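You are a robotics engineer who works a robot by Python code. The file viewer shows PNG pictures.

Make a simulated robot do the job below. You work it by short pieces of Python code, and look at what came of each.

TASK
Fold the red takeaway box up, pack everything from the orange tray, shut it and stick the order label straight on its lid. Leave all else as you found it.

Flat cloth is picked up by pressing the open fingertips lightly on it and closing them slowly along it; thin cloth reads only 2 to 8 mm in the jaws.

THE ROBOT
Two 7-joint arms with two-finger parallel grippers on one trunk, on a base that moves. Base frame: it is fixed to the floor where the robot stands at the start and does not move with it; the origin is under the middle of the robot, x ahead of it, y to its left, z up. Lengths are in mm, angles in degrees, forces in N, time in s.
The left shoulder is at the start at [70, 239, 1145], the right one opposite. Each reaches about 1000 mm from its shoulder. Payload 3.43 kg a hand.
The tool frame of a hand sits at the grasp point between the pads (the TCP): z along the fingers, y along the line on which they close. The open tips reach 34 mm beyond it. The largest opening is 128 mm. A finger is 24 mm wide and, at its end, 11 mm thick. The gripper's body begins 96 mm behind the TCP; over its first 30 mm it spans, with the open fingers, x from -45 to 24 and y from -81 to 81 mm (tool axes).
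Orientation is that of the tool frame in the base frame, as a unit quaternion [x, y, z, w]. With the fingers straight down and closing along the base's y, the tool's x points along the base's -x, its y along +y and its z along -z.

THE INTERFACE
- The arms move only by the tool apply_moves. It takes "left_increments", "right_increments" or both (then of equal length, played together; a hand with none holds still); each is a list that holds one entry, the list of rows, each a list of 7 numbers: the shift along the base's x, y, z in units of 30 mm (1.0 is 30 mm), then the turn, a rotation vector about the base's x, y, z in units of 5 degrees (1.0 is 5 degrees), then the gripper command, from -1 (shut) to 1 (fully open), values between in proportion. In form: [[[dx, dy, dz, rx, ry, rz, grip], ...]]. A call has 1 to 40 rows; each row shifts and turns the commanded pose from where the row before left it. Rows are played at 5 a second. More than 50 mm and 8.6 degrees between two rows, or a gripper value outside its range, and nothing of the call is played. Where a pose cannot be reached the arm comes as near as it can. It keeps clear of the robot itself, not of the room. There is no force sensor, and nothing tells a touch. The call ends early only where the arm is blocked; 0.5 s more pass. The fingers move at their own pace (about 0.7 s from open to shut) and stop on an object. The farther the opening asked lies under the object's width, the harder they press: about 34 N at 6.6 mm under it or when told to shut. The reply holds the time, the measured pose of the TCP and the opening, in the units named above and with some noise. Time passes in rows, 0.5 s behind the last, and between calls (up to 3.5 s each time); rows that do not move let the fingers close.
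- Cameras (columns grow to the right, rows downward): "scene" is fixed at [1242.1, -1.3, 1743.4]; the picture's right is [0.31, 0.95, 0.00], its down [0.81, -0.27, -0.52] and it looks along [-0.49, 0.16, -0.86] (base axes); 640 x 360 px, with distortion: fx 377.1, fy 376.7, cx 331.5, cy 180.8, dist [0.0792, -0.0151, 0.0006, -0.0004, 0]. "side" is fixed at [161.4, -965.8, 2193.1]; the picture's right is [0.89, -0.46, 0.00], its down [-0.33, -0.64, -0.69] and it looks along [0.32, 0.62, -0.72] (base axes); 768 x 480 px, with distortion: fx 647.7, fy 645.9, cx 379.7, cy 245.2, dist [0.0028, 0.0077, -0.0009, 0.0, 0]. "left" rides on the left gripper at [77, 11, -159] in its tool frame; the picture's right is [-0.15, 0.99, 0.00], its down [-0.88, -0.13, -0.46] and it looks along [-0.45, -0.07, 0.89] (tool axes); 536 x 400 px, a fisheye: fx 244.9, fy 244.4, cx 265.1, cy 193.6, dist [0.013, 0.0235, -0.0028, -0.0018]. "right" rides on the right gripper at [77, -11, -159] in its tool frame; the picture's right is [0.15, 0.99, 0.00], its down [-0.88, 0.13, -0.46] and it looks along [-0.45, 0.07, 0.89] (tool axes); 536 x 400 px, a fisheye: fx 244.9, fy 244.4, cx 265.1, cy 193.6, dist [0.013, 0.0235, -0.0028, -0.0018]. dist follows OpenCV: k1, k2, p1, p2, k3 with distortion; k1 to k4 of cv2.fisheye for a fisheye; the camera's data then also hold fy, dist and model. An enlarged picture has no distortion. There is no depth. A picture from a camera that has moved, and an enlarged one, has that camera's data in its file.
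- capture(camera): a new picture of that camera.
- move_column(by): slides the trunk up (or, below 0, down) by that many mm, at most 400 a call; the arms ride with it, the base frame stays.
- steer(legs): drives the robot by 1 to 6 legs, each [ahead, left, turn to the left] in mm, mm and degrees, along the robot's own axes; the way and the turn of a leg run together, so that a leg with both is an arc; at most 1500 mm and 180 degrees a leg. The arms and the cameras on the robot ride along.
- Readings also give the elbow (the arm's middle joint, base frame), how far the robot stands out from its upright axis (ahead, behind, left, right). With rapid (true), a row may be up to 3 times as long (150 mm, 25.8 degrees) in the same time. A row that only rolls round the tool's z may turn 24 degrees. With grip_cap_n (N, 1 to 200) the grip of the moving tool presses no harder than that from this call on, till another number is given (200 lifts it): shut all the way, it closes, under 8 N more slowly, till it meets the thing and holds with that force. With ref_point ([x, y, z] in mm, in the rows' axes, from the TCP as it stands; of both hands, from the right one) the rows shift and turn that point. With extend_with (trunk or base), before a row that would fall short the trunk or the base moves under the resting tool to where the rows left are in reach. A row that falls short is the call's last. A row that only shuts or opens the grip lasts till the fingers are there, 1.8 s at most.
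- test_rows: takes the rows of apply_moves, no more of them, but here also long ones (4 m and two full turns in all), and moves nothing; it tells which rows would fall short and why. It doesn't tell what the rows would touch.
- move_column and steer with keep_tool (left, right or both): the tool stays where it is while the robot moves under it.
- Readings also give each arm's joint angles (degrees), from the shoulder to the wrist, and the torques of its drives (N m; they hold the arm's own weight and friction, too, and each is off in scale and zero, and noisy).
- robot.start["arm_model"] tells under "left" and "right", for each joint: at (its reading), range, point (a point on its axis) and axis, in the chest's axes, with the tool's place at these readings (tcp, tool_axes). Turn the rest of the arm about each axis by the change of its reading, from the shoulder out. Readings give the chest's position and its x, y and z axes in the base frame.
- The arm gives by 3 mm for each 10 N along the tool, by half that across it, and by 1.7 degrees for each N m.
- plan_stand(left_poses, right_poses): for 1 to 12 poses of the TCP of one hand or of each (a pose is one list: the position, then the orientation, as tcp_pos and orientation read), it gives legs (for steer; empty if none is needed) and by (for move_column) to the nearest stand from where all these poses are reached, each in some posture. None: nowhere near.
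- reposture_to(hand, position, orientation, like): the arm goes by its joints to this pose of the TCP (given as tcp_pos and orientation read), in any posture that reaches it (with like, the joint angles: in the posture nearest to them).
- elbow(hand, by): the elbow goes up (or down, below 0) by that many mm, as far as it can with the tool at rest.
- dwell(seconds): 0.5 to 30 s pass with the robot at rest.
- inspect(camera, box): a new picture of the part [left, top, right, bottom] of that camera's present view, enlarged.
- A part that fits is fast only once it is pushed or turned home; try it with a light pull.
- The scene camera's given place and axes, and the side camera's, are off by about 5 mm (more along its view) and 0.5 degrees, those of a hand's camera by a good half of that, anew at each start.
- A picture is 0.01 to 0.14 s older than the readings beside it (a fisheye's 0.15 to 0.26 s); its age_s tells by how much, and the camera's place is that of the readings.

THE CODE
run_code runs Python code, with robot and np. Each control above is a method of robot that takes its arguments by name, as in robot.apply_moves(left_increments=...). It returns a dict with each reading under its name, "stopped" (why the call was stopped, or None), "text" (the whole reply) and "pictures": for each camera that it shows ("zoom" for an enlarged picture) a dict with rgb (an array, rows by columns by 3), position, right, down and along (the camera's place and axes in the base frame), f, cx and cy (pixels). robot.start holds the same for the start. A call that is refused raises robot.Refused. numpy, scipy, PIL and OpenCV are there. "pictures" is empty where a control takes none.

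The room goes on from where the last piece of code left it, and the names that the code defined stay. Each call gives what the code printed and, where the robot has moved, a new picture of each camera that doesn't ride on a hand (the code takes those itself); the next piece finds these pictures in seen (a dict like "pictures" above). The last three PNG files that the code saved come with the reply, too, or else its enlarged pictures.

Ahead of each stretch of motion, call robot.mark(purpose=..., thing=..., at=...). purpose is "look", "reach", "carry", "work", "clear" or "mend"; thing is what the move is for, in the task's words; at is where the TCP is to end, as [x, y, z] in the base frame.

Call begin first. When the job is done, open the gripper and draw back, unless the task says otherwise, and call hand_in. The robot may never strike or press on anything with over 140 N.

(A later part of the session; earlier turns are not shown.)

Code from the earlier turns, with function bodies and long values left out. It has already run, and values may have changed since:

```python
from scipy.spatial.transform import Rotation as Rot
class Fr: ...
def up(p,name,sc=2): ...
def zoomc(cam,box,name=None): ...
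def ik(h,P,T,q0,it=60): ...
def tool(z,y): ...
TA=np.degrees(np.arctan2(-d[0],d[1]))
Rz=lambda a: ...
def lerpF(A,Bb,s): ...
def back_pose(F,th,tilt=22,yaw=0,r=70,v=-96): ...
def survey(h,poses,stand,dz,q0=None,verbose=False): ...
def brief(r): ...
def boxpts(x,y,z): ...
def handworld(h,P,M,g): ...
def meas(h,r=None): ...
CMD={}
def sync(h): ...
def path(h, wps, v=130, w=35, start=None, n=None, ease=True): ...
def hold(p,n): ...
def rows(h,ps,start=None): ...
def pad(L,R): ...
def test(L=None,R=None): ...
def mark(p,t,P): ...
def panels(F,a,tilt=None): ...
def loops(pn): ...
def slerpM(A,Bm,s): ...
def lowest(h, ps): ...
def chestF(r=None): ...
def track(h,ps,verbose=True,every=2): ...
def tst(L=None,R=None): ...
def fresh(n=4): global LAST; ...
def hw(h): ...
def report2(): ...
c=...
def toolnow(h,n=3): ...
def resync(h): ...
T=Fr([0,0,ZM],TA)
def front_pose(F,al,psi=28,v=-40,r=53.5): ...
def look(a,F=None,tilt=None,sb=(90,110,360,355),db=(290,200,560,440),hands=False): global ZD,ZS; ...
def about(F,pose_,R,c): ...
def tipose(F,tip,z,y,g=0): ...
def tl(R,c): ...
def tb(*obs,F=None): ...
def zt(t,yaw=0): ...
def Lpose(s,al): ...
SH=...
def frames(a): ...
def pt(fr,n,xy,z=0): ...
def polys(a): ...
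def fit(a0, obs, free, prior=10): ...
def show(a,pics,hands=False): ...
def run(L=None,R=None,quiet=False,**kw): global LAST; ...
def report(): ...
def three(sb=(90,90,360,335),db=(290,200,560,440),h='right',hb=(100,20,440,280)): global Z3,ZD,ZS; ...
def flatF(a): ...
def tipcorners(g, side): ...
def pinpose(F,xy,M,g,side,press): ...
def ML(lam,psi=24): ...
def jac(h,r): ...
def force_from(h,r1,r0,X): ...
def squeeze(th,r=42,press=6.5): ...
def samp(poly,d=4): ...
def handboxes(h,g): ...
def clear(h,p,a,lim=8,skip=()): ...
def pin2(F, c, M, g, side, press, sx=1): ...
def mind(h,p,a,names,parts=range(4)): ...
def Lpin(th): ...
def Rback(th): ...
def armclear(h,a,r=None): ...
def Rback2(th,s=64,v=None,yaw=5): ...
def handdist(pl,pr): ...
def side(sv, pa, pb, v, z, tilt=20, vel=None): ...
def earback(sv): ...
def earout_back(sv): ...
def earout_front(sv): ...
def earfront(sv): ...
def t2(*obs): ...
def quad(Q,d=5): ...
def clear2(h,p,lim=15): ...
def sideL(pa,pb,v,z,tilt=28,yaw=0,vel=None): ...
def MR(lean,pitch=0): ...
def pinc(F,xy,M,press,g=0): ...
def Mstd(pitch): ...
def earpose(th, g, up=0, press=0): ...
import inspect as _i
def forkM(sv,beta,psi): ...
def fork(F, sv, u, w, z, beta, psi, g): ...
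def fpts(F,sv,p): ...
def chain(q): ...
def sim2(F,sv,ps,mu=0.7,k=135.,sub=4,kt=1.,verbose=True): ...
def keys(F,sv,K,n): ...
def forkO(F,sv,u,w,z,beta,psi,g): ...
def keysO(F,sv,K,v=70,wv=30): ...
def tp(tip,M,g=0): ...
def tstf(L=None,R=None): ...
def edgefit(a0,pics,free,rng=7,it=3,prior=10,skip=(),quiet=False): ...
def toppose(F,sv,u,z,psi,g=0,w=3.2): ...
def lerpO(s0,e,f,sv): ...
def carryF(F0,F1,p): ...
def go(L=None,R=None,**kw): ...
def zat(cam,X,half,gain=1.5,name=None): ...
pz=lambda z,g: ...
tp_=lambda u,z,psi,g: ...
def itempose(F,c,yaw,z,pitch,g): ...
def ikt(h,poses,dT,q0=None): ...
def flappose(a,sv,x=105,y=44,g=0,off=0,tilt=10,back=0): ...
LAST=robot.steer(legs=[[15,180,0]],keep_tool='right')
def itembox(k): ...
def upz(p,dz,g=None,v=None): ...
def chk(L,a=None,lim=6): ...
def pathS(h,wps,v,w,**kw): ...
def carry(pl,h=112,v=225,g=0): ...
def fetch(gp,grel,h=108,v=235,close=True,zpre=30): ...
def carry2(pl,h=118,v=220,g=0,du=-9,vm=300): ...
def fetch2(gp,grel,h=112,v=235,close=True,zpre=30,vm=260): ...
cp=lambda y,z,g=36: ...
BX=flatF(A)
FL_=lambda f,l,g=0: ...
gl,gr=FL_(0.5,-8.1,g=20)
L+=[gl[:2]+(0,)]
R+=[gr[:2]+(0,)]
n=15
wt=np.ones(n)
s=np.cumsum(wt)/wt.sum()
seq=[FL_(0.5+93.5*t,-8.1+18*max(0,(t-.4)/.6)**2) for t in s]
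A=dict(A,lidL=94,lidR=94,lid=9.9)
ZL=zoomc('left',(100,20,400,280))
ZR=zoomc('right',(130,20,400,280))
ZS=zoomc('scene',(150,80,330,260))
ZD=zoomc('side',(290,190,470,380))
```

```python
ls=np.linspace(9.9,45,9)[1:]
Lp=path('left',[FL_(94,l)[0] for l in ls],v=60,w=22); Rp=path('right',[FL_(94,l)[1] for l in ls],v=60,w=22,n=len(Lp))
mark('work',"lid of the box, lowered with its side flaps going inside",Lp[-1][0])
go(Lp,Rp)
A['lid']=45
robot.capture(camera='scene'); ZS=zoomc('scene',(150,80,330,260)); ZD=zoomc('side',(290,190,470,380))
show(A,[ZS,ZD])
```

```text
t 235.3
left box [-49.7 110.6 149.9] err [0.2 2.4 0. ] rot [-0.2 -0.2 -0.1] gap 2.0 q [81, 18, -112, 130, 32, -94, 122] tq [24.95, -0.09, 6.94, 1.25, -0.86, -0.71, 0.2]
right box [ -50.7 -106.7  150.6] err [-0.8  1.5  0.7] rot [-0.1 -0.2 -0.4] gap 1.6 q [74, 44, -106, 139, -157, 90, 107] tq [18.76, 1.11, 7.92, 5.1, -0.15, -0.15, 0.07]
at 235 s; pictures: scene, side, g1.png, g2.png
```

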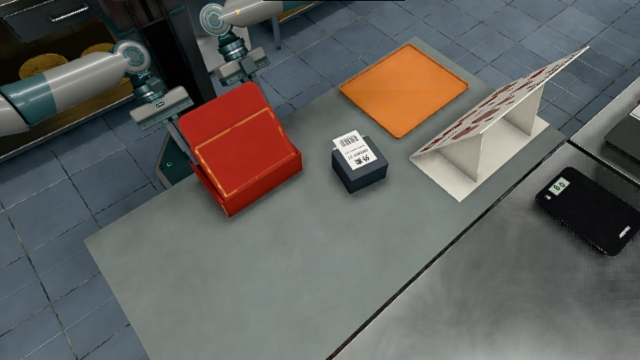

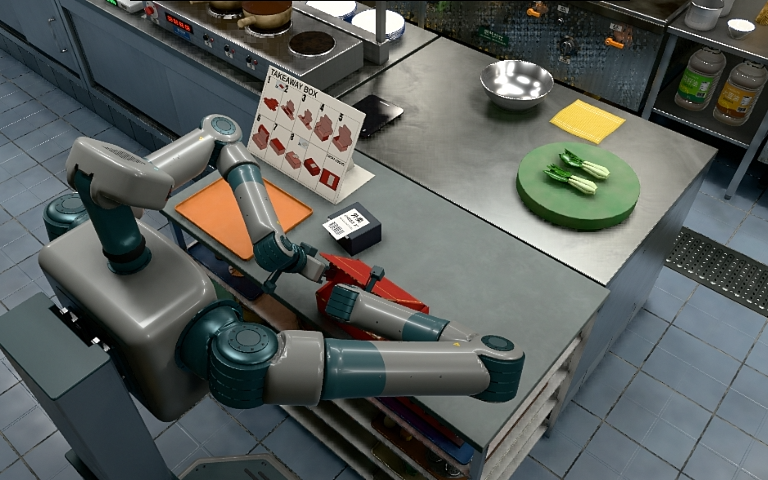

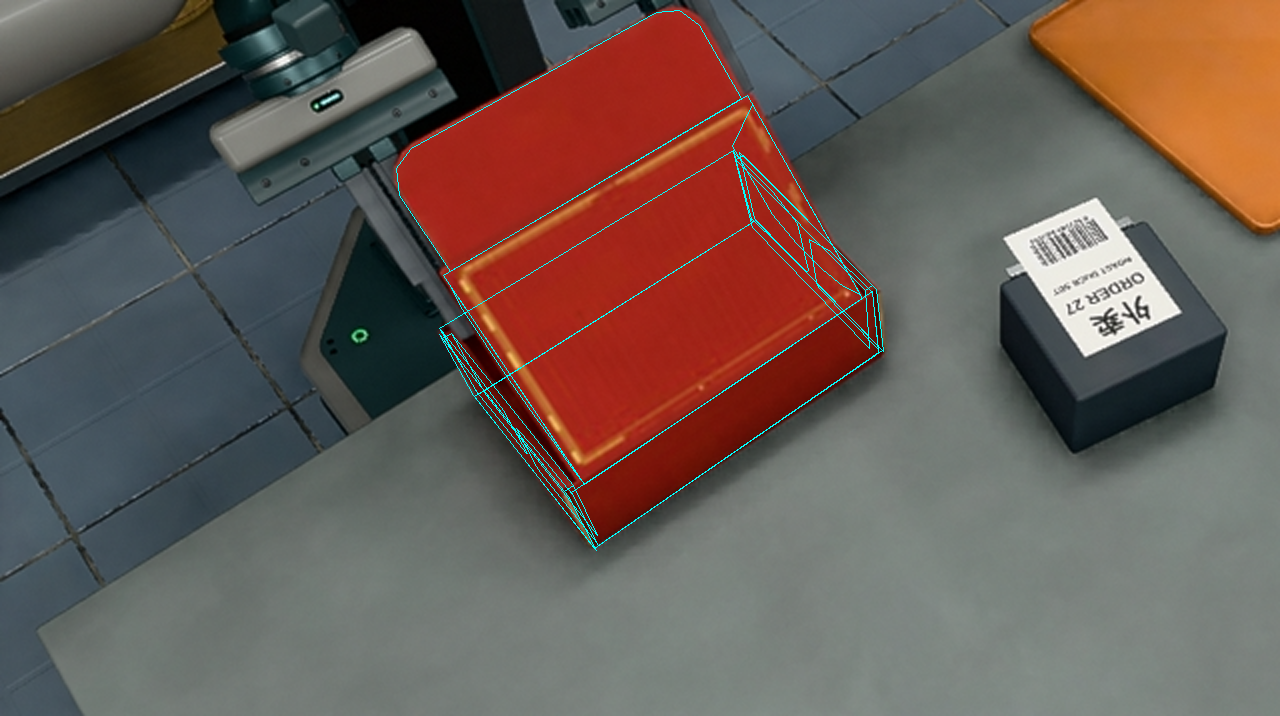

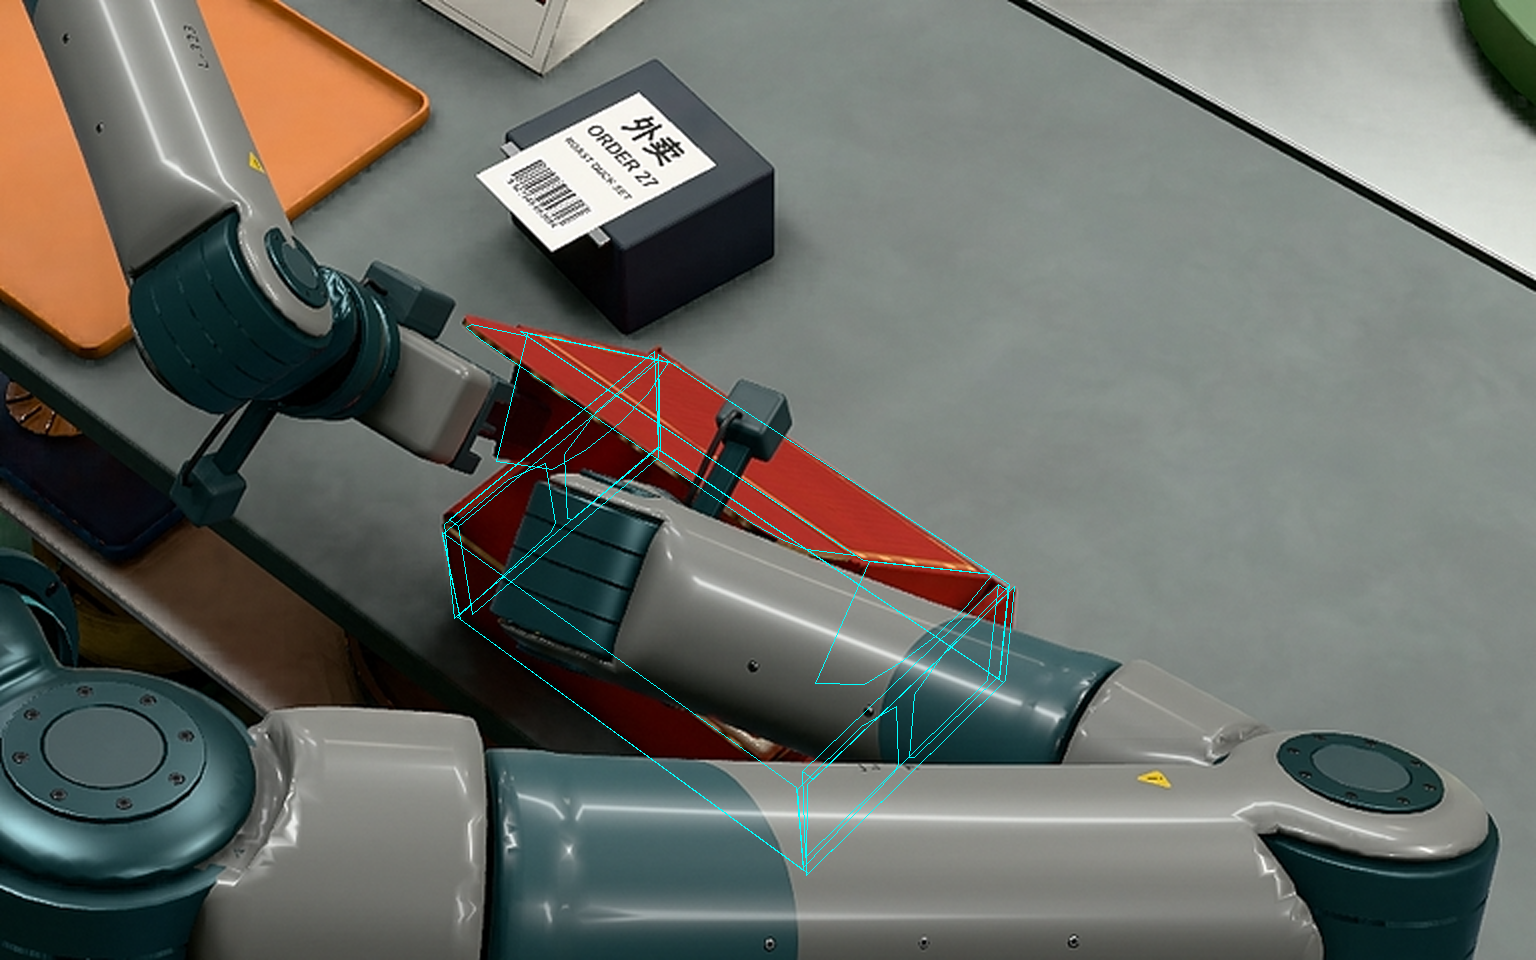

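```python
robot.capture(camera='left'); PLh=robot.capture(camera='left')['pictures']['left']
ZL=zoomc('left',(120,20,520,320)); ZR=zoomc('right',(100,60,500,360))
up(ZL,'g1.png'); up(ZR,'g2.png')
Zs=zoomc('scene',(195,140,255,225)); up(Zs,'g3.png')
a2=edgefit(A,[ZS,ZD],['x','y','yaw','B','lid','tuck'],rng=8,skip=('F','FR','iR','sR','FL','iL')); print(a2)
```

```text
{'x': 570.1, 'y': -254.1, 'yaw': -1.4, 'B': 90.1, 'lid': 42.9, 'tuck': 1.7} n 427 median miss 0.73
{'x': 570.0684044078627, 'y': -254.11574258069143, 'F': 85.5, 'B': 90.10284403047484, 'z': 0, 'roll': 0, 'pitch': 0, 'yaw': -1.3777306248662666, 'lid': 42.941162786606085, 'oL': 90, 'oR': 90, 'BR': 90, 'lidR': 94, 'FL': 90, 'FR': 90, 'BL': 90, 'lidL': 94, 'sR': 90, 'iR': 90, 'tuck': 1.6542222322592974, 'sL': 90, 'iL': 90}
at 235 s; pictures: g1.png, g2.png, g3.png
```

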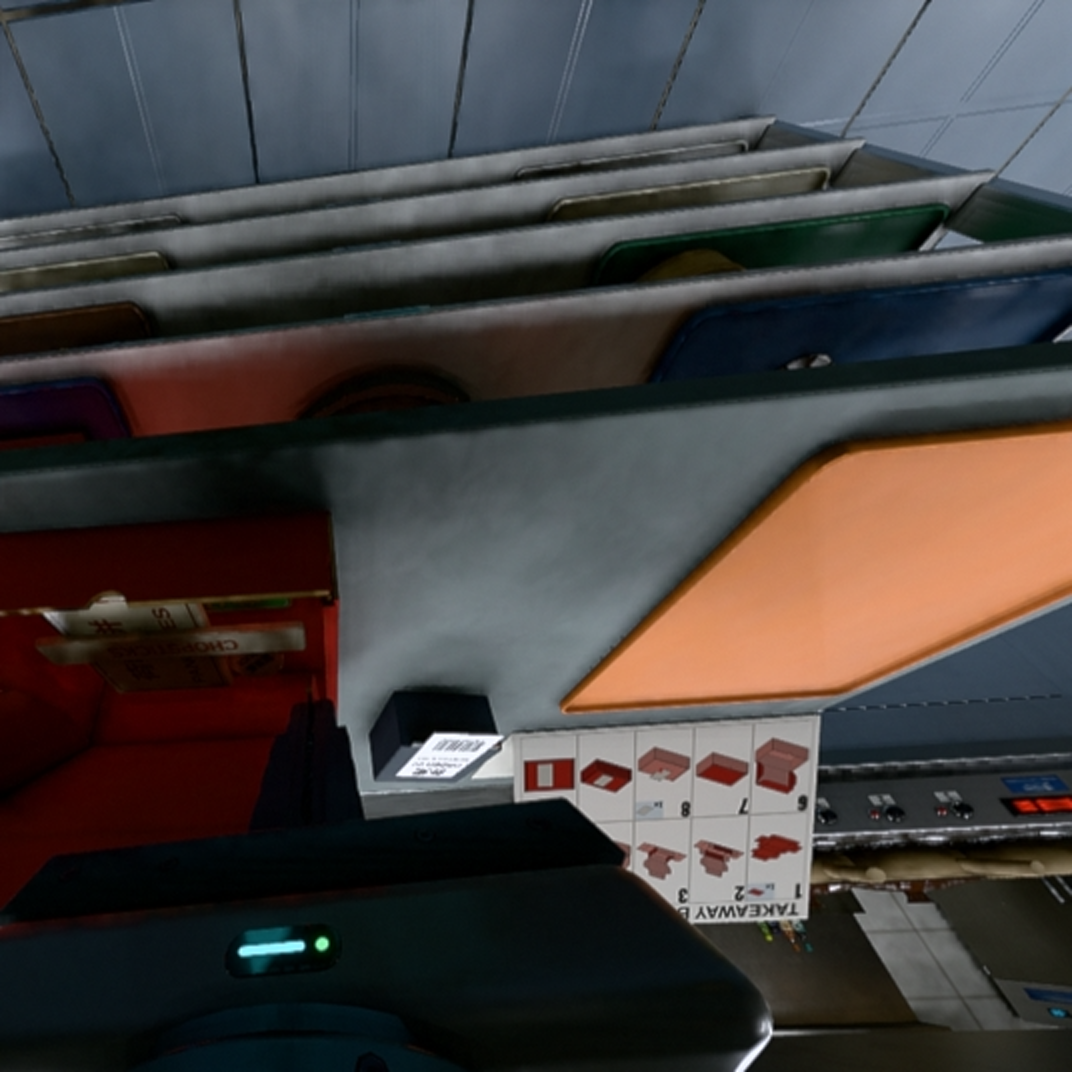

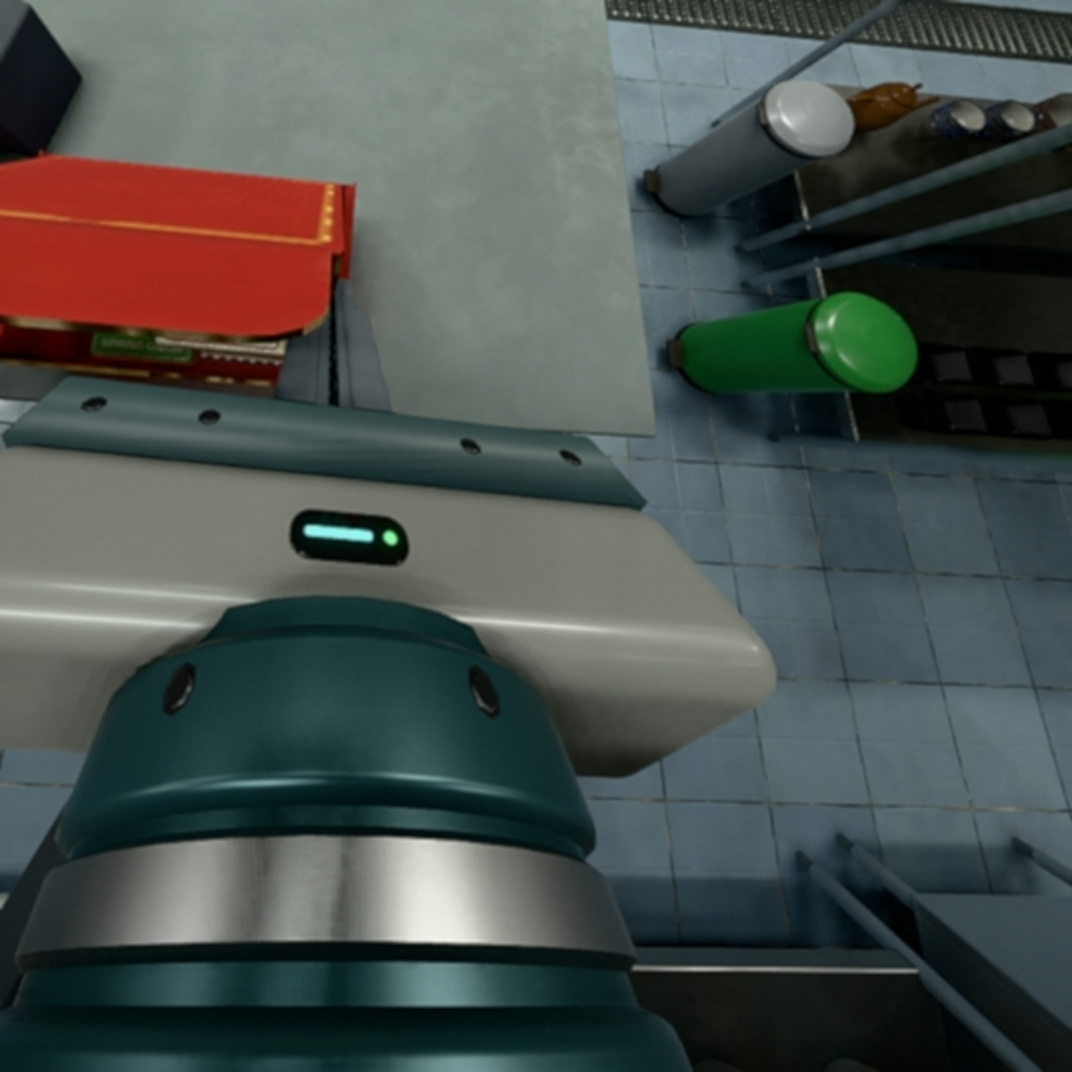

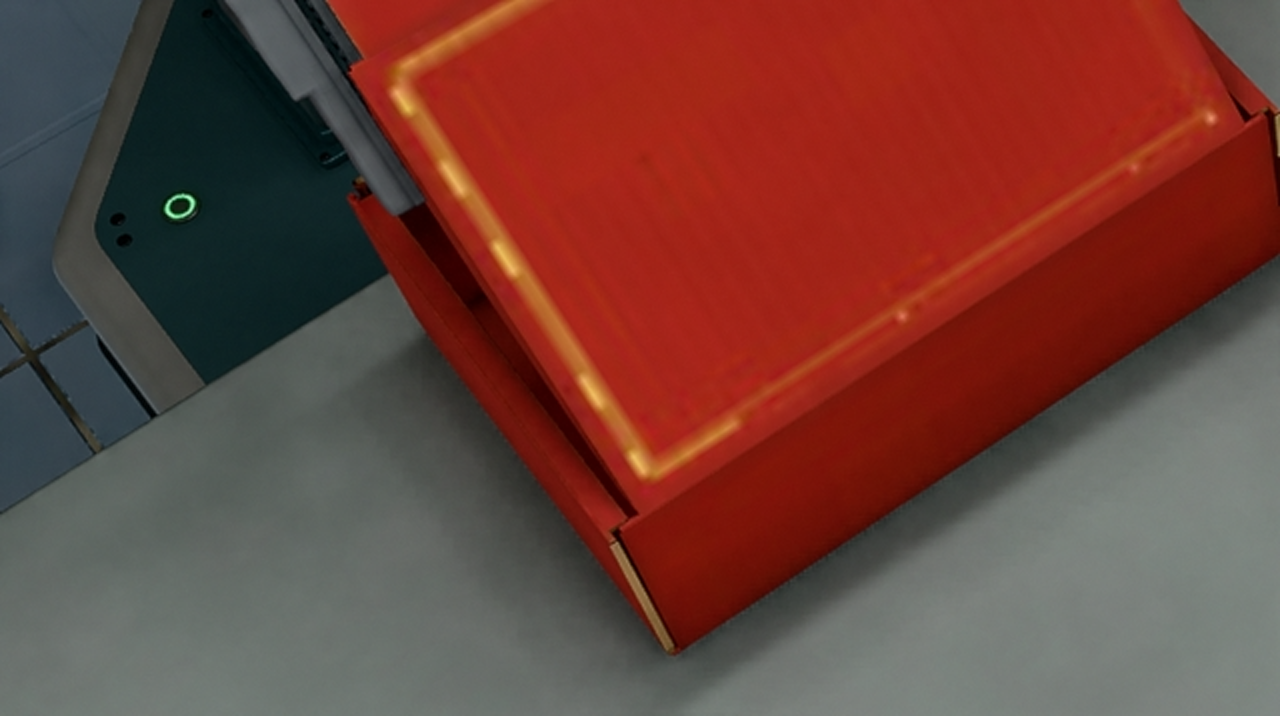

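```python
AL=dict(A,x=570.0,y=-253.5,yaw=-1.1,B=90,lid=43.5,tuck=0.5,lidL=88,lidR=88); BL=flatF(AL)
Hl=np.array([78.7,78.2])
e2=lambda d:np.array([-np.cos(np.radians(d)),np.sin(np.radians(d))]); m2=lambda d:np.array([np.sin(np.radians(d)),np.cos(np.radians(d))])
def forkpose(tipc,n,g,v=0,F=None):
    F=F or BL; z=-m2(n); y=-e2(n); M=F.R@tool(np.array([z[0],0,z[1]]),np.array([y[0],0,y[1]]))
    return (F.w([tipc[0],v,tipc[1]])-34*M[:,2],M,g)
def forkA(lam,tau,n,g,a=48,lift=0):
    C=Hl+154.8*e2(lam); t=lam-tau; P=C+a*e2(t)+(1.4+lift)*m2(t)
    P=P+m2(t)*max(0,-10.5*e2(n)@m2(t))     # outer edge touches while the tuck rises toward it
    return forkpose(P-e2(n)*g/2,n,g)
def forkS(lam,tau,a=48):
    h=np.radians(tau/2); return forkA(lam,tau,lam-tau/2,2*a*np.cos(h)+2.8*np.sin(h),a)
def forkB(lam,n,g,b=48,lift=0):
    P=Hl+(154.8-b)*e2(lam)+(1.4+lift)*m2(lam); P=P+m2(lam)*max(0,10.5*e2(n)@m2(lam))
    return forkpose(P+e2(n)*g/2,n,g)
r0=CMD['right']; zf=r0[1][:,2]; vv=BL.R[:,1]; uu=BL.R[:,0]; mm=BL.R@np.array([m2(46)[0],0,m2(46)[1]])
F0=forkA(46.5,0,16.5,86,lift=4)
w1=(r0[0]-2*vv,r0[1],18); w2=(r0[0]-3*vv-38*zf,r0[1],18,90)
def tipp(t,M,g,*s): return (BL.w(t)-34*M[:,2],M,g)+s
print('tip w2',BL.l(w2[0]+34*zf),'F0 tip',BL.l(F0[0]+34*F0[1][:,2]))
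Ma=slerpM(r0[1],F0[1],.10); Mb=slerpM(r0[1],F0[1],.42); Mc=slerpM(r0[1],F0[1],.72)
WR=[w1,w2,tipp([-58,-146,162],Ma,18),tipp([-45,-158,225],Mb,30),tipp([-30,-105,254],Mc,60),tipp([-17,-25,238],F0[1],86),F0+(70,)]
Rp=pathS('right',WR,170,38)
print(len(Rp),tstf(None,Rp))
for i,p in enumerate(Rp): print(i,np.round(BL.l(p[0]+34*p[1][:,2])),round(p[2]),clear('right',p,AL,12),handdist(CMD['left'],p))
track('right',Rp,every=3)
seq=[('A%d'%t,forkA(46.5-t*2.5/55,t,16.5,86)) for t in(0,30,55)]+[('S%d'%t,forkS(l,t)) for l,t in((40,75),(35,92),(30,104),(22,104))]+[('B%d'%l,forkB(l,n,61.3)) for l,n in((22,-30),(15,-12),(6,2),(-1,10))]
q=ikt('right',[('F0',F0)]+seq,[0,0,0],q0=[80,30,-90,100,-60,80,130])
```

```text
tip w2 [ -52.4 -112.8  153. ] F0 tip [-11.9  -0.  220.4]
20 right hand would fall short: row 3, 4 (row 3: joint 4 at its end (1 is at the shoulder); short by 4.0 mm and 0.0 degrees; another posture of the arm reaches the last pose; with extend_with the robot looks for a place from which the rows are in reach)
0 [ -29. -112.  123.] 18 house/tuck 9, tip+/lidR 5, tip-/lidR 7, fing+/lidR 12, fing-/lidR 10 (85, 'house', 'house')
1 [ -41. -111.  136.] 18 tip+/lidR 5, tip-/lidR 8 (85, 'house', 'house')
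2 [ -52. -113.  153.] 18 tip+/lidR 10, tip-/lidR 8 (86, 'house', 'house')
3 [ -58. -137.  159.] 18  (120, 'house', 'house')
4 [ -56. -148.  167.] 19  (137, 'house', 'house')
5 [ -52. -152.  181.] 22  (146, 'house', 'house')
6 [ -48. -155.  198.] 25  (157, 'house', 'house')
7 [ -46. -157.  213.] 27  (168, 'house', 'house')
8 [ -45. -158.  225.] 30  (178, 'house', 'house')
9 [ -44. -153.  234.] 37  (171, 'house', 'tip-')
10 [ -41. -142.  243.] 44  (158, 'house', 'tip-')
11 [ -36. -126.  250.] 51  (142, 'house', 'tip-')
12 [ -31. -109.  254.] 58  (128, 'house', 'tip-')
13 [-27. -91. 253.] 65  (113, 'house', 'tip-')
14 [-23. -69. 250.] 71  (94, 'house', 'tip-')
15 [-20. -46. 245.] 78  (75, 'house', 'tip-')
16 [-17. -28. 239.] 85  (62, 'house', 'tip-')
17 [-15. -15. 233.] 86 tip-/tuck 11 (51, 'house', 'tip-')
18 [-13.  -4. 225.] 86 tip-/tuck 7 (43, 'house', 'tip-')
19 [-12.  -0. 220.] 86 tip-/tuck 5 (41, 'house', 'tip-')
0 [  72.   44. -104.  138. -157.   89.  105.] elbow [ 375.4 -517.6 -107.4] wrist [ 361.6 -185.  -166.9] 0 6
3 [  74.   52. -100.  144. -150.   86.   95.] elbow [ 340.8 -559.2  -83.6] wrist [ 349.4 -223.8 -125.8] 11 0
6 [  82.   60.  -94.  139. -123.   73.   61.] elbow [ 304.4 -595.7  -33.2] wrist [ 398.7 -272.3  -62.2] 0 5
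9 [ 89.  59. -91. 129. -98.  74.  29.] elbow [ 316.2 -589.1   -3.8] wrist [ 459.6 -282.8   -9.2] 0 15
12 [ 92.  47. -91. 116. -83.  81.   7.] elbow [ 381.  -531.5   14.7] wrist [ 532.4 -229.2   17.6] 0 28
15 [ 94.  32. -95. 101. -74.  88. -13.] elbow [ 445.6 -439.2   24. ] wrist [ 597.5 -137.6    5.7] 0 27
18 [ 94.  23. -99.  92. -71.  88. -21.] elbow [ 471.8 -378.    26. ] wrist [623.4 -78.9 -17.9] 0 27
  right F0 [95, 22, -101, 92, -71, 87, -22] err 0 margin 28
  right A0 [95, 22, -102, 92, -70, 85, -22] err 0 margin 30
  right A30 [92, 23, -102, 96, -73, 84, -18] err 0 margin 31
  right A55 [90, 23, -102, 96, -76, 83, -18] err 0 margin 32
  right S75 [89, 26, -102, 109, -93, 79, -5] err 0 margin 35
  right S92 [87, 26, -104, 120, -112, 80, 8] err 0 margin 24
  right S104 [85, 25, -108, 126, -128, 83, 19] err 0 margin 18
  right S104 [82, 23, -113, 130, -140, 88, 26] err 0 margin 14
  right B22 [82, 23, -113, 130, -140, 88, 26] err 0 margin 14
  right B15 [82, 26, -105, 121, -118, 80, 11] err 0 margin 23
  right B6 [81, 26, -102, 110, -101, 78, -3] err 0 margin 34
  right B-1 [80, 25, -101, 103, -92, 79, -11] err 0 margin 36
at 235 s; pictures: scene, side
```

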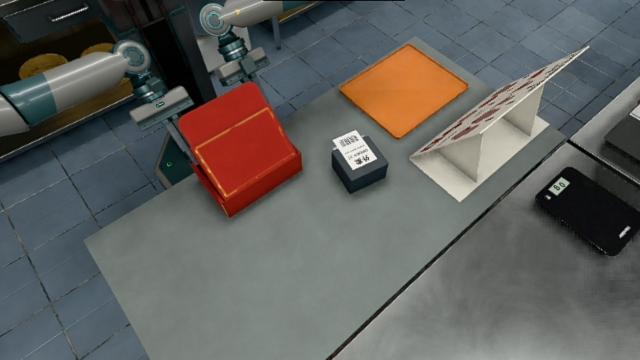

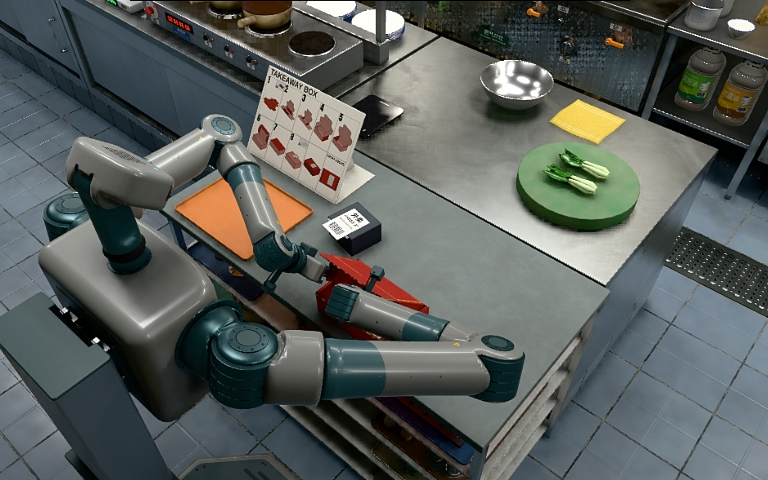

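```python
def pitchM(M,d): return Rot.from_rotvec(np.radians(d)*vv).as_matrix()@M
Mw=pitchM(r0[1],7); print(Mw[:,2]@BL.R, r0[1][:,2]@BL.R)
Ma=slerpM(pitchM(r0[1],14),F0[1],.05); Mb=slerpM(pitchM(r0[1],14),F0[1],.36); Mc=slerpM(pitchM(r0[1],14),F0[1],.70)
WR=[w1,tipp([-52,-112.5,149],Mw,18,90),tipp([-54,-148,160],Ma,18),tipp([-42,-158,225],Mb,30),tipp([-28,-105,254],Mc,60),tipp([-17,-25,238],F0[1],86),F0+(70,)]
Rp=[(r0[0]-vv,r0[1],18),w1]+pathS('right',WR[1:],170,38,start=w1)
print(len(Rp),tstf(None,Rp))
for i,p in enumerate(Rp[:11]): print(i,np.round(BL.l(p[0]+34*p[1][:,2])),round(p[2]),clear('right',p,AL,12))
track('right',Rp[:10],every=1)
```

```text
[ 0.5  0.  -0.9] [ 0.6  0.  -0.8]
21 every row is in reach
0 [ -29. -110.  123.] 18 house/tuck 9, tip+/lidR 4, tip-/lidR 8, fing+/lidR 11, fing-/lidR 11
1 [ -29. -111.  123.] 18 house/tuck 9, tip+/lidR 5, tip-/lidR 7, fing+/lidR 11, fing-/lidR 10
2 [ -38. -109.  131.] 18 tip+/lidR 2, tip-/lidR 10
3 [ -50. -110.  144.] 18 tip+/lidR 5, tip-/lidR 9
4 [ -54. -128.  154.] 18 fing-/tuck 8, tip-/lidR 5
5 [ -53. -149.  164.] 19 
6 [ -48. -153.  180.] 22 
7 [ -44. -156.  198.] 25 
8 [ -42. -158.  215.] 28 
9 [ -42. -158.  227.] 31 
10 [ -41. -152.  236.] 38 
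0 [  72.   44. -104.  138. -157.   89.  105.] elbow [ 376.6 -516.1 -107.7] wrist [ 362.  -183.5 -167.1] 0 6
1 [  71.   45. -103.  138. -157.   89.  104.] elbow [ 372.9 -518.2 -113. ] wrist [ 362.  -184.5 -167.1] 0 6
2 [  71.   44. -101.  140. -153.   91.  103.] elbow [ 374.7 -516.9 -111.3] wrist [ 359.3 -181.8 -154.3] 0 4
3 [  73.   45.  -99.  141. -146.   91.  103.] elbow [ 376.7 -519.4  -98.7] wrist [ 362.2 -183.2 -131.2] 0 3
4 [  76.   49.  -97.  140. -136.   87.   97.] elbow [ 362.5 -541.1  -76.3] wrist [ 378.9 -204.9 -108.9] 0 4
5 [  79.   53.  -95.  137. -126.   81.   85.] elbow [ 342.4 -564.3  -53.4] wrist [ 403.8 -233.6  -88.4] 0 7
6 [  82.   55.  -94.  135. -119.   78.   74.] elbow [ 334.7 -572.9  -37.7] wrist [ 420.6 -247.3  -68.4] 0 9
7 [  85.   56.  -93.  133. -111.   77.   62.] elbow [ 330.1 -577.9  -23. ] wrist [ 437.8 -258.2  -46.3] 0 11
8 [  88.   57.  -92.  130. -104.   77.   51.] elbow [ 328.7 -579.7  -11.3] wrist [ 454.4 -266.1  -26.3] 0 14
9 [ 89.  56. -91. 128. -98.  77.  41.] elbow [ 330.2 -578.6   -3.5] wrist [ 469.6 -270.6  -12.2] 0 16
at 235 s; pictures: scene, side
```

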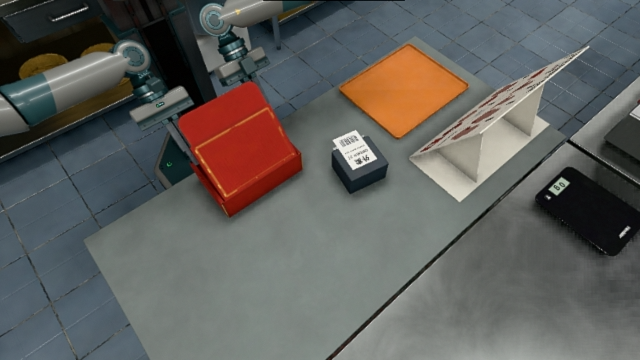

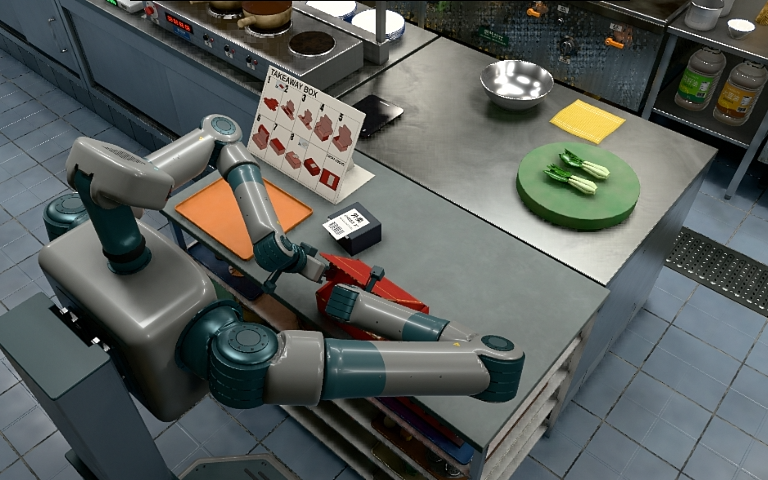

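```python
Mw=pitchM(r0[1],8); w2=tipp([-57,-112.5,151],Mw,18)
WR=[tipp([-57,-148,162],Ma,18),tipp([-42,-158,225],Mb,30),tipp([-28,-105,254],Mc,60),tipp([-17,-25,238],F0[1],86),F0+(70,)]
R1=[(r0[0]-vv,r0[1],18),w1]+path('right',[w2],start=w1,n=2,ease=False); R2=pathS('right',WR,170,38,start=w2)
Rp=R1+R2
for i,p in enumerate(Rp[:8]): print(i,np.round(BL.l(p[0]+34*p[1][:,2])),round(p[2]),clear('right',p,AL,12))
mark('reach',"front tuck of the lid",F0[0])
go(None,Rp,grip_cap_n=200)
robot.capture(camera='scene'); ZS=zoomc('scene',(150,60,330,260)); ZD=zoomc('side',(290,190,470,380))
show(AL,[ZS,ZD],hands=True); report2()
Z3=zoomc('right',(100,20,440,280)); up(Z3,'g3.png')
```

```text
0 [ -29. -110.  123.] 18 house/tuck 9, tip+/lidR 4, tip-/lidR 8, fing+/lidR 11, fing-/lidR 11
1 [ -29. -111.  123.] 18 house/tuck 9, tip+/lidR 5, tip-/lidR 7, fing+/lidR 11, fing-/lidR 10
2 [ -43. -112.  137.] 18 tip+/lidR 6, tip-/lidR 7
3 [ -57. -112.  151.] 18 tip+/lidR 11, tip-/lidR 10
4 [ -58. -132.  155.] 18 fing-/tuck 11, tip-/lidR 8
5 [ -55. -149.  166.] 19 
6 [ -49. -153.  182.] 22 
7 [ -45. -156.  200.] 25 
t 240.4
left box [-49.8 110.3 150.2] err [0.1 2.2 0.3] rot [-0.   0.2 -0.4] gap 2.0 q [82, 18, -113, 130, 33, -94, 122] tq [24.19, 1.22, 6.16, 1.81, -0.42, -0.87, 0.28]
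right box [ -2.    2.2 252.5] err [-0.9  1.1 -0.5] rot [0.2 0.2 0.1] gap 85.8 q [93, 23, -98, 93, -72, 89, -21] tq [27.72, -0.49, 12.88, -0.14, 0.19, 0.27, 0.03]
left settled [-50.7 110.4 152.2] err [-0.8  2.2  2.3] rot [-0.1  0.1 -0.3]
right settled [ -2.3   2.  253.8] err [-1.2  0.9  0.8] rot [ 0.3  0.2 -0. ]
at 240 s; pictures: scene, side, g1.png, g2.png, g3.png
```

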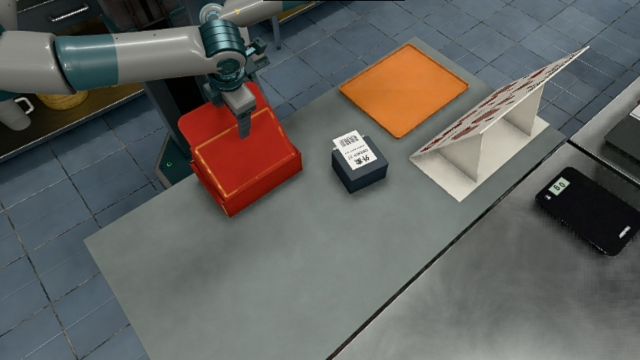

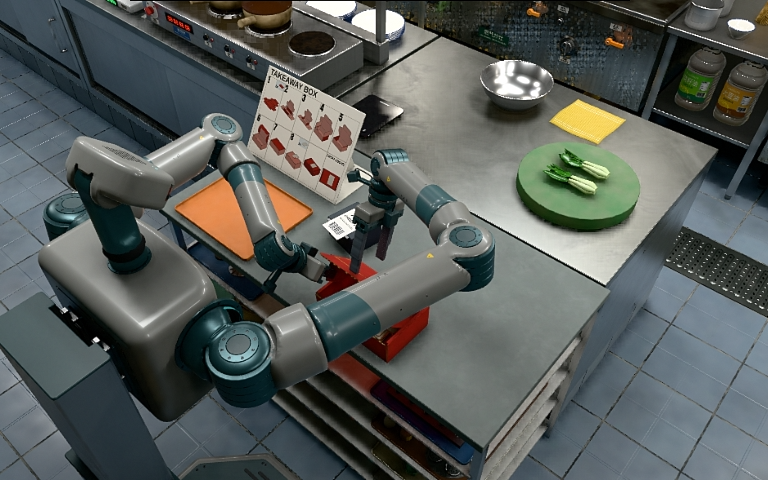

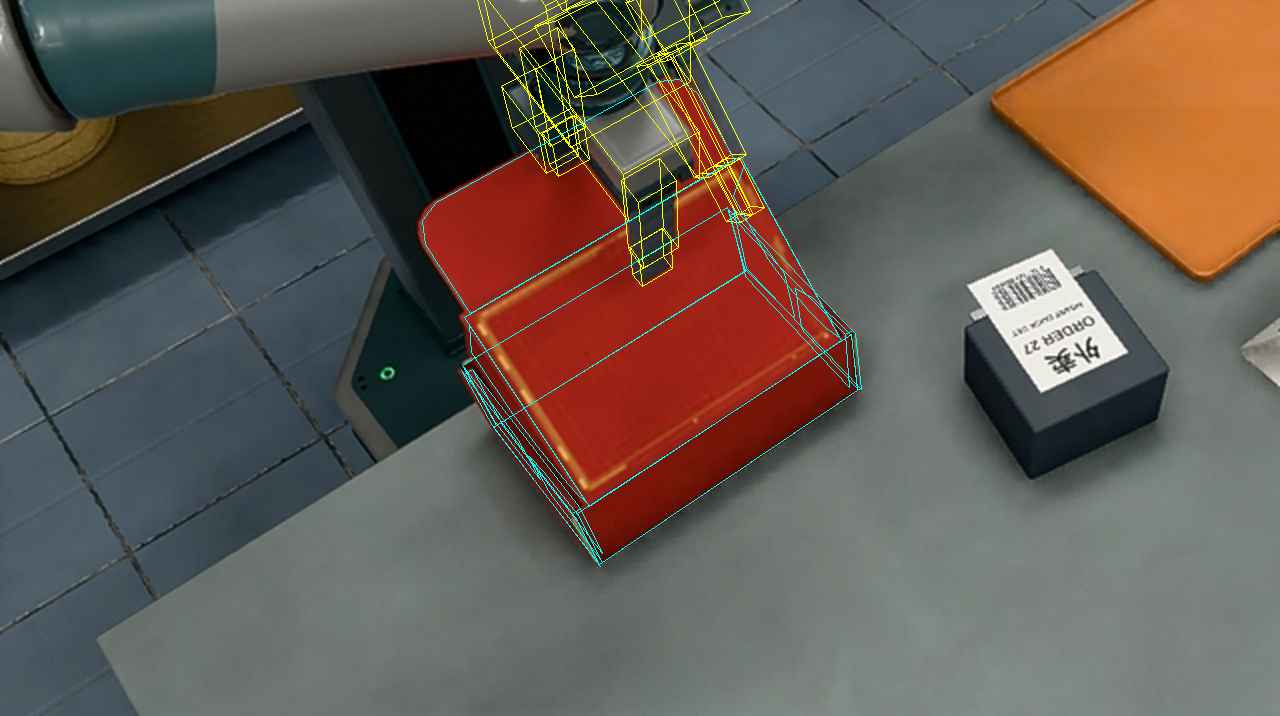

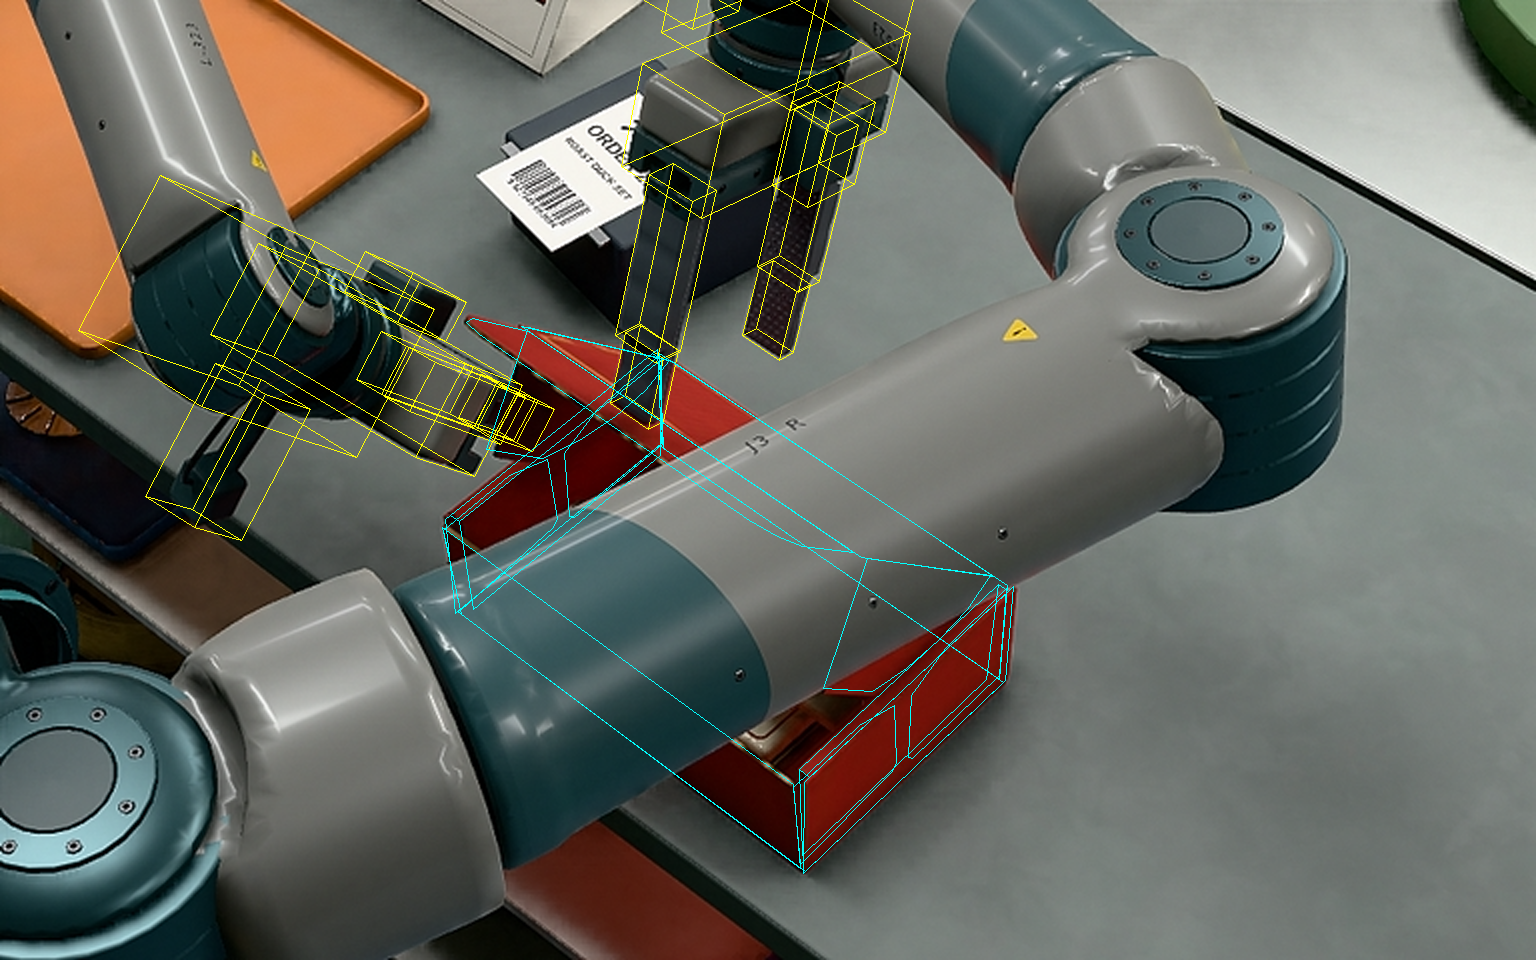

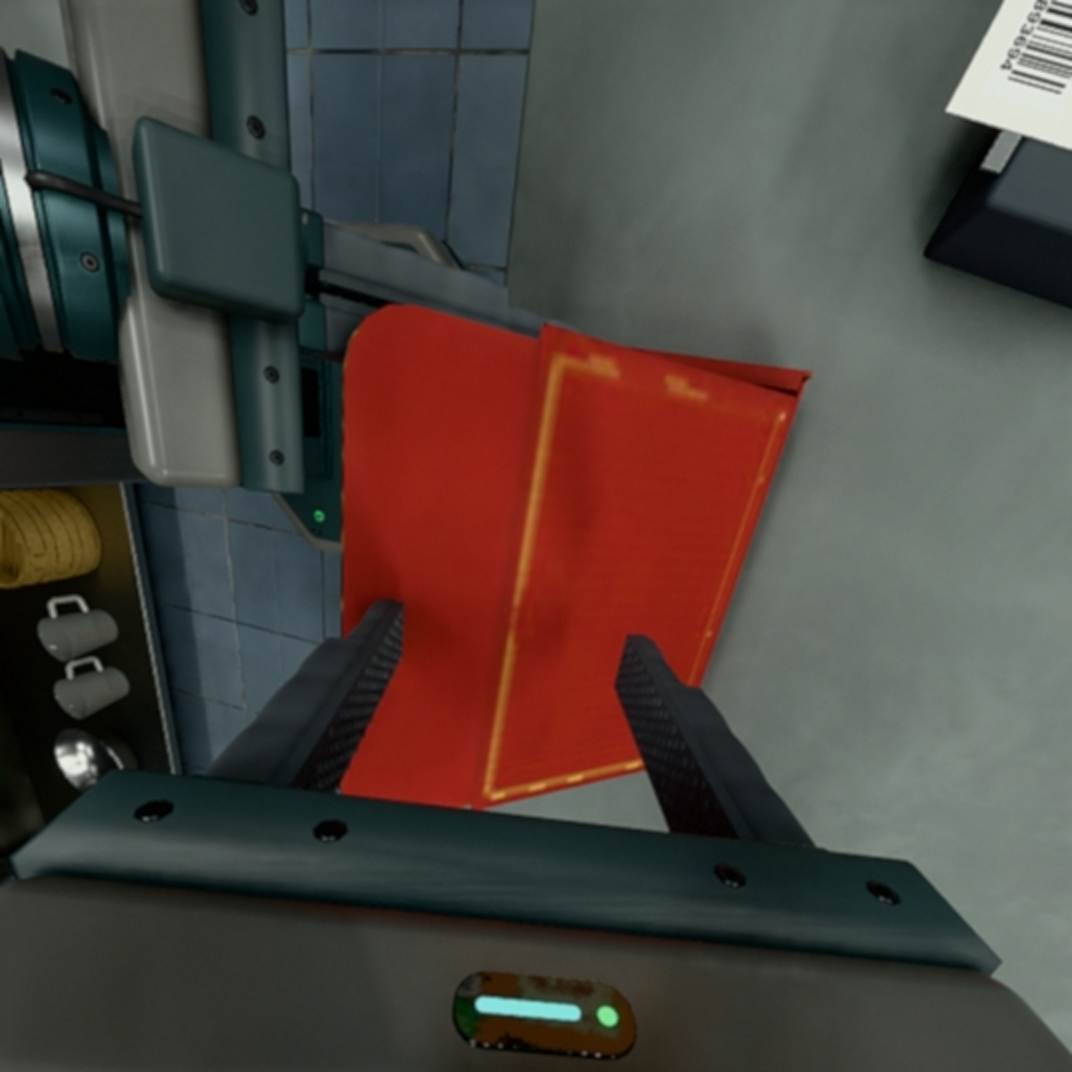

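```python
LB=Fr.__new__(Fr) if False else None
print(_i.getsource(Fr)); 
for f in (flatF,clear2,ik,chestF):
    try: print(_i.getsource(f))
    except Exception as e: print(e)
c,Ax=chestF(); print(T.l(c), LAST['text'][:1500])
```

```text
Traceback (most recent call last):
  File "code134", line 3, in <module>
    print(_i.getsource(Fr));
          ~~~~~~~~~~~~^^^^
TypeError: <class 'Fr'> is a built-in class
at 240 s; pictures: none, as the robot has not moved
```

```python
c,Ax=chestF(); print(T.l(c), LAST['text'][:1800])
```

```text
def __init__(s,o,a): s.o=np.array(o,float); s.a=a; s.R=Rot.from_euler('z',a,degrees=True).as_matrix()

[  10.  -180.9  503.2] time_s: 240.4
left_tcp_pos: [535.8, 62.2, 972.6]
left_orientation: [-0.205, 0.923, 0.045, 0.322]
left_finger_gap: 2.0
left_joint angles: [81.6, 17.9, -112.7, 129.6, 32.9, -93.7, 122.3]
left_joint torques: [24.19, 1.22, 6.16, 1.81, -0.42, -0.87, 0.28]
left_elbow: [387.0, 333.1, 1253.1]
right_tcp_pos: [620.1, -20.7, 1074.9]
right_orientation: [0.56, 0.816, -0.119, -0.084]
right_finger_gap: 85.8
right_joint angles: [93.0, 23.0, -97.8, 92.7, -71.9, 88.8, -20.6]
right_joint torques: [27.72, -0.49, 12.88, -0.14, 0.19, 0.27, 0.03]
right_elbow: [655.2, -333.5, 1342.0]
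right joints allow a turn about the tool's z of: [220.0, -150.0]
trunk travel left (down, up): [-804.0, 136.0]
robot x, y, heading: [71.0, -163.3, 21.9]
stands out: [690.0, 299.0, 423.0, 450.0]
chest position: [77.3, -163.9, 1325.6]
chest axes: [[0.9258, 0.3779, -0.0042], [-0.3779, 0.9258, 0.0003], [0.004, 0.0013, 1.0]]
at 240 s; pictures: none, as the robot has not moved
```

```python
LB=Fr(T.w([735.9,-10.1,0]),TA-12.6)
def labpose(F,x,z,pitch,g,side=1,y=0):
    zz=np.array([np.cos(np.radians(pitch)),0,-np.sin(np.radians(pitch))]); xx=np.array([0,side,0.]); M=F.R@np.stack([xx,np.cross(zz,xx),zz],1)
    return (F.w([x,y,z])-34*M[:,2],M,g)
for side in(1,-1):
  for pitch in(12,20,30):
    print(side,pitch)
    ikt('left',[('pre',labpose(LB,-110,100,pitch,30,side)),('pick',labpose(LB,-41,73.5,pitch,0,side)),('lift',labpose(LB,-20,150,pitch+15,0,side)),('place',labpose(BL,-41,92,pitch,0,side)),('back',labpose(BL,-90,110,pitch,0,side))],[0,0,0],q0=[82,18,-113,130,33,-94,122-90*side])
print('x now',CMD['left'][1][:,0]@BL.R,'y',CMD['left'][1][:,1]@BL.R)
```

```text
1 12
  left pre [39, 51, -89, 118, -43, -60, 12] err 0 margin 26
  left pick [34, 43, -75, 105, -41, -48, 8] err 0 margin 39
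  left lift [47, 45, -72, 116, 0, -58, -18] err 0 margin 28
  left place [7, 4, -67, 108, -63, -73, -22] err 0 margin 27
  left back [-2, 2, -64, 114, -69, -70, -28] err 0 margin 25
1 20
  left pre [44, 52, -89, 122, -28, -60, 5] err 0 margin 22
  left pick [38, 45, -76, 109, -25, -50, -2] err 0 margin 35
  left lift [53, 45, -74, 116, 14, -62, -24] err 0 margin 28
  left place [8, 3, -65, 113, -53, -79, -30] err 0 margin 26
  left back [-2, 0, -62, 118, -59, -75, -38] err 0 margin 23
1 30
  left pre [50, 52, -90, 125, -10, -62, -4] err 0 margin 19
  left pick [44, 45, -77, 111, -6, -54, -13] err 0 margin 33
  left lift [59, 44, -75, 113, 29, -66, -29] err 0 margin 31
  left place [12, 1, -63, 116, -41, -88, -36] err 0 margin 24
  left back [-1, -5, -58, 122, -50, -83, -48] err 0 margin 18
-1 12
  left pre [-5, 22, -18, 118, -9, -30, 118] err 0 margin 26
  left pick [1, 13, -14, 105, 4, -25, 99] err 0 margin 36
  left lift [14, 13, -13, 116, 10, -63, 98] err 0 margin 28
  left place [-10, -8, -46, 108, -71, -49, 146] err 0 margin 15
  left back [-14, -5, -52, 114, -73, -54, 146] err 0 margin 18
-1 20
  left pre [-1, 26, -22, 122, -3, -43, 118] err 0 margin 22
  left pick [4, 14, -15, 109, 6, -39, 100] err 0 margin 35
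  left lift [19, 14, -16, 116, 12, -74, 101] err 0 margin 28
  left place [-8, -8, -48, 113, -58, -59, 135] err 0 margin 15
  left back [-12, -7, -52, 118, -62, -62, 135] err 0 margin 16
-1 30
  left pre [6, 30, -26, 125, 4, -59, 120] err 0 margin 19
  left pick [9, 16, -17, 111, 8, -55, 102] err 0 margin 33
  left lift [27, 18, -21, 113, 17, -86, 106] err 0 margin 29
  left place [-3, -9, -48, 116, -47, -73, 127] err 0 margin 14
  left back [-8, -9, -52, 122, -52, -75, 126] err 0 margin 14
x now [-0.8 -0.1 -0.6] y [-0.1  1.  -0. ]
at 240 s; pictures: none, as the robot has not moved
```

```python
l0=CMD['left']; LPRE=labpose(LB,-115,103,20,30)
u1=(l0[0]+2*vv,l0[1],18); u2=tipp([-57,113,151],pitchM(l0[1],5),18)
L1=[(l0[0]+vv,l0[1],18),u1]+path('left',[u2],start=u1,n=2,ease=False)
WL=[tipp([-60,152,155],slerpM(u2[1],LPRE[1],.08),18),tipp([-25,215,140],slerpM(u2[1],LPRE[1],.5),24),LPRE]
L2=pathS('left',WL,170,38,start=u2); Lp=L1+L2
for i,p in enumerate(Lp): print(i,np.round(BL.l(p[0]+34*p[1][:,2])),round(p[2]),clear('left',p,AL,12),clear2('left',p,25),handdist(p,CMD['right'])[0])
mark('clear',"left side flap of the lid",LPRE[0])
go(Lp,None)
robot.capture(camera='right'); Z3=zoomc('right',(100,20,440,280)); ZS=zoomc('scene',(150,60,330,260)); ZD=zoomc('side',(290,190,470,380))
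a2=edgefit(AL,[ZS,ZD],['x','y','yaw','lid','tuck'],rng=8,skip=('F','FR','iR','sR','FL','iL'))
show(a2,[ZS,ZD,Z3])
```

```text
0 [-31. 108. 123.] 18 house/tuck 10, knob/tuck 9, tip+/lidL 1, tip-/lidL 11, fing+/lidL 11  41
1 [-31. 109. 123.] 18 house/tuck 10, knob/tuck 9, tip+/lidL 2, tip-/lidL 10, fing+/lidL 11  42
2 [-44. 111. 137.] 18 tip+/lidL 5, tip-/lidL 8  52
3 [-57. 113. 151.] 18 tip-/lidL 10  59
4 [-60. 132. 153.] 18 tip-/lidL 10  75
5 [-58. 157. 155.] 18   96
6 [-51. 171. 155.] 19   105
7 [-46. 182. 153.] 20   113
8 [-40. 191. 150.] 21   122
9 [-36. 199. 147.] 22   133
10 [-31. 206. 143.] 23   147
11 [-25. 215. 140.] 24   161
12 [-18. 224. 137.] 25   171
13 [-10. 232. 133.] 26   182
14 [ -1. 240. 128.] 26   194
15 [  9. 247. 124.] 27   206
16 [ 19. 254. 118.] 28   218
17 [ 31. 260. 112.] 29   228
18 [ 43. 266. 106.] 30   241
19 [ 49. 269. 103.] 30   247
t 245.9
left box [ 21.4 276.9 116.3] err [-0.1  0.2  1.7] rot [-0.  -0.1 -0.2] gap 29.8 q [83, 38, -143, 124, -29, -80, 39] tq [21.99, 0.96, 4.92, 3.04, -0.68, -0.77, 0.02]
right box [ -1.8   2.8 253.7] err [-0.8  1.7  0.7] rot [0.3 0.4 0.1] gap 85.8 q [93, 23, -98, 93, -72, 89, -21] tq [27.08, -1.1, 12.83, -0.24, 0.24, 0.33, 0.12]
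{'x': 570.0, 'y': -254.6, 'yaw': -1.2, 'lid': 40.6, 'tuck': 4.6} n 438 median miss 0.78
at 246 s; pictures: scene, side, g1.png, g2.png, g3.png
```

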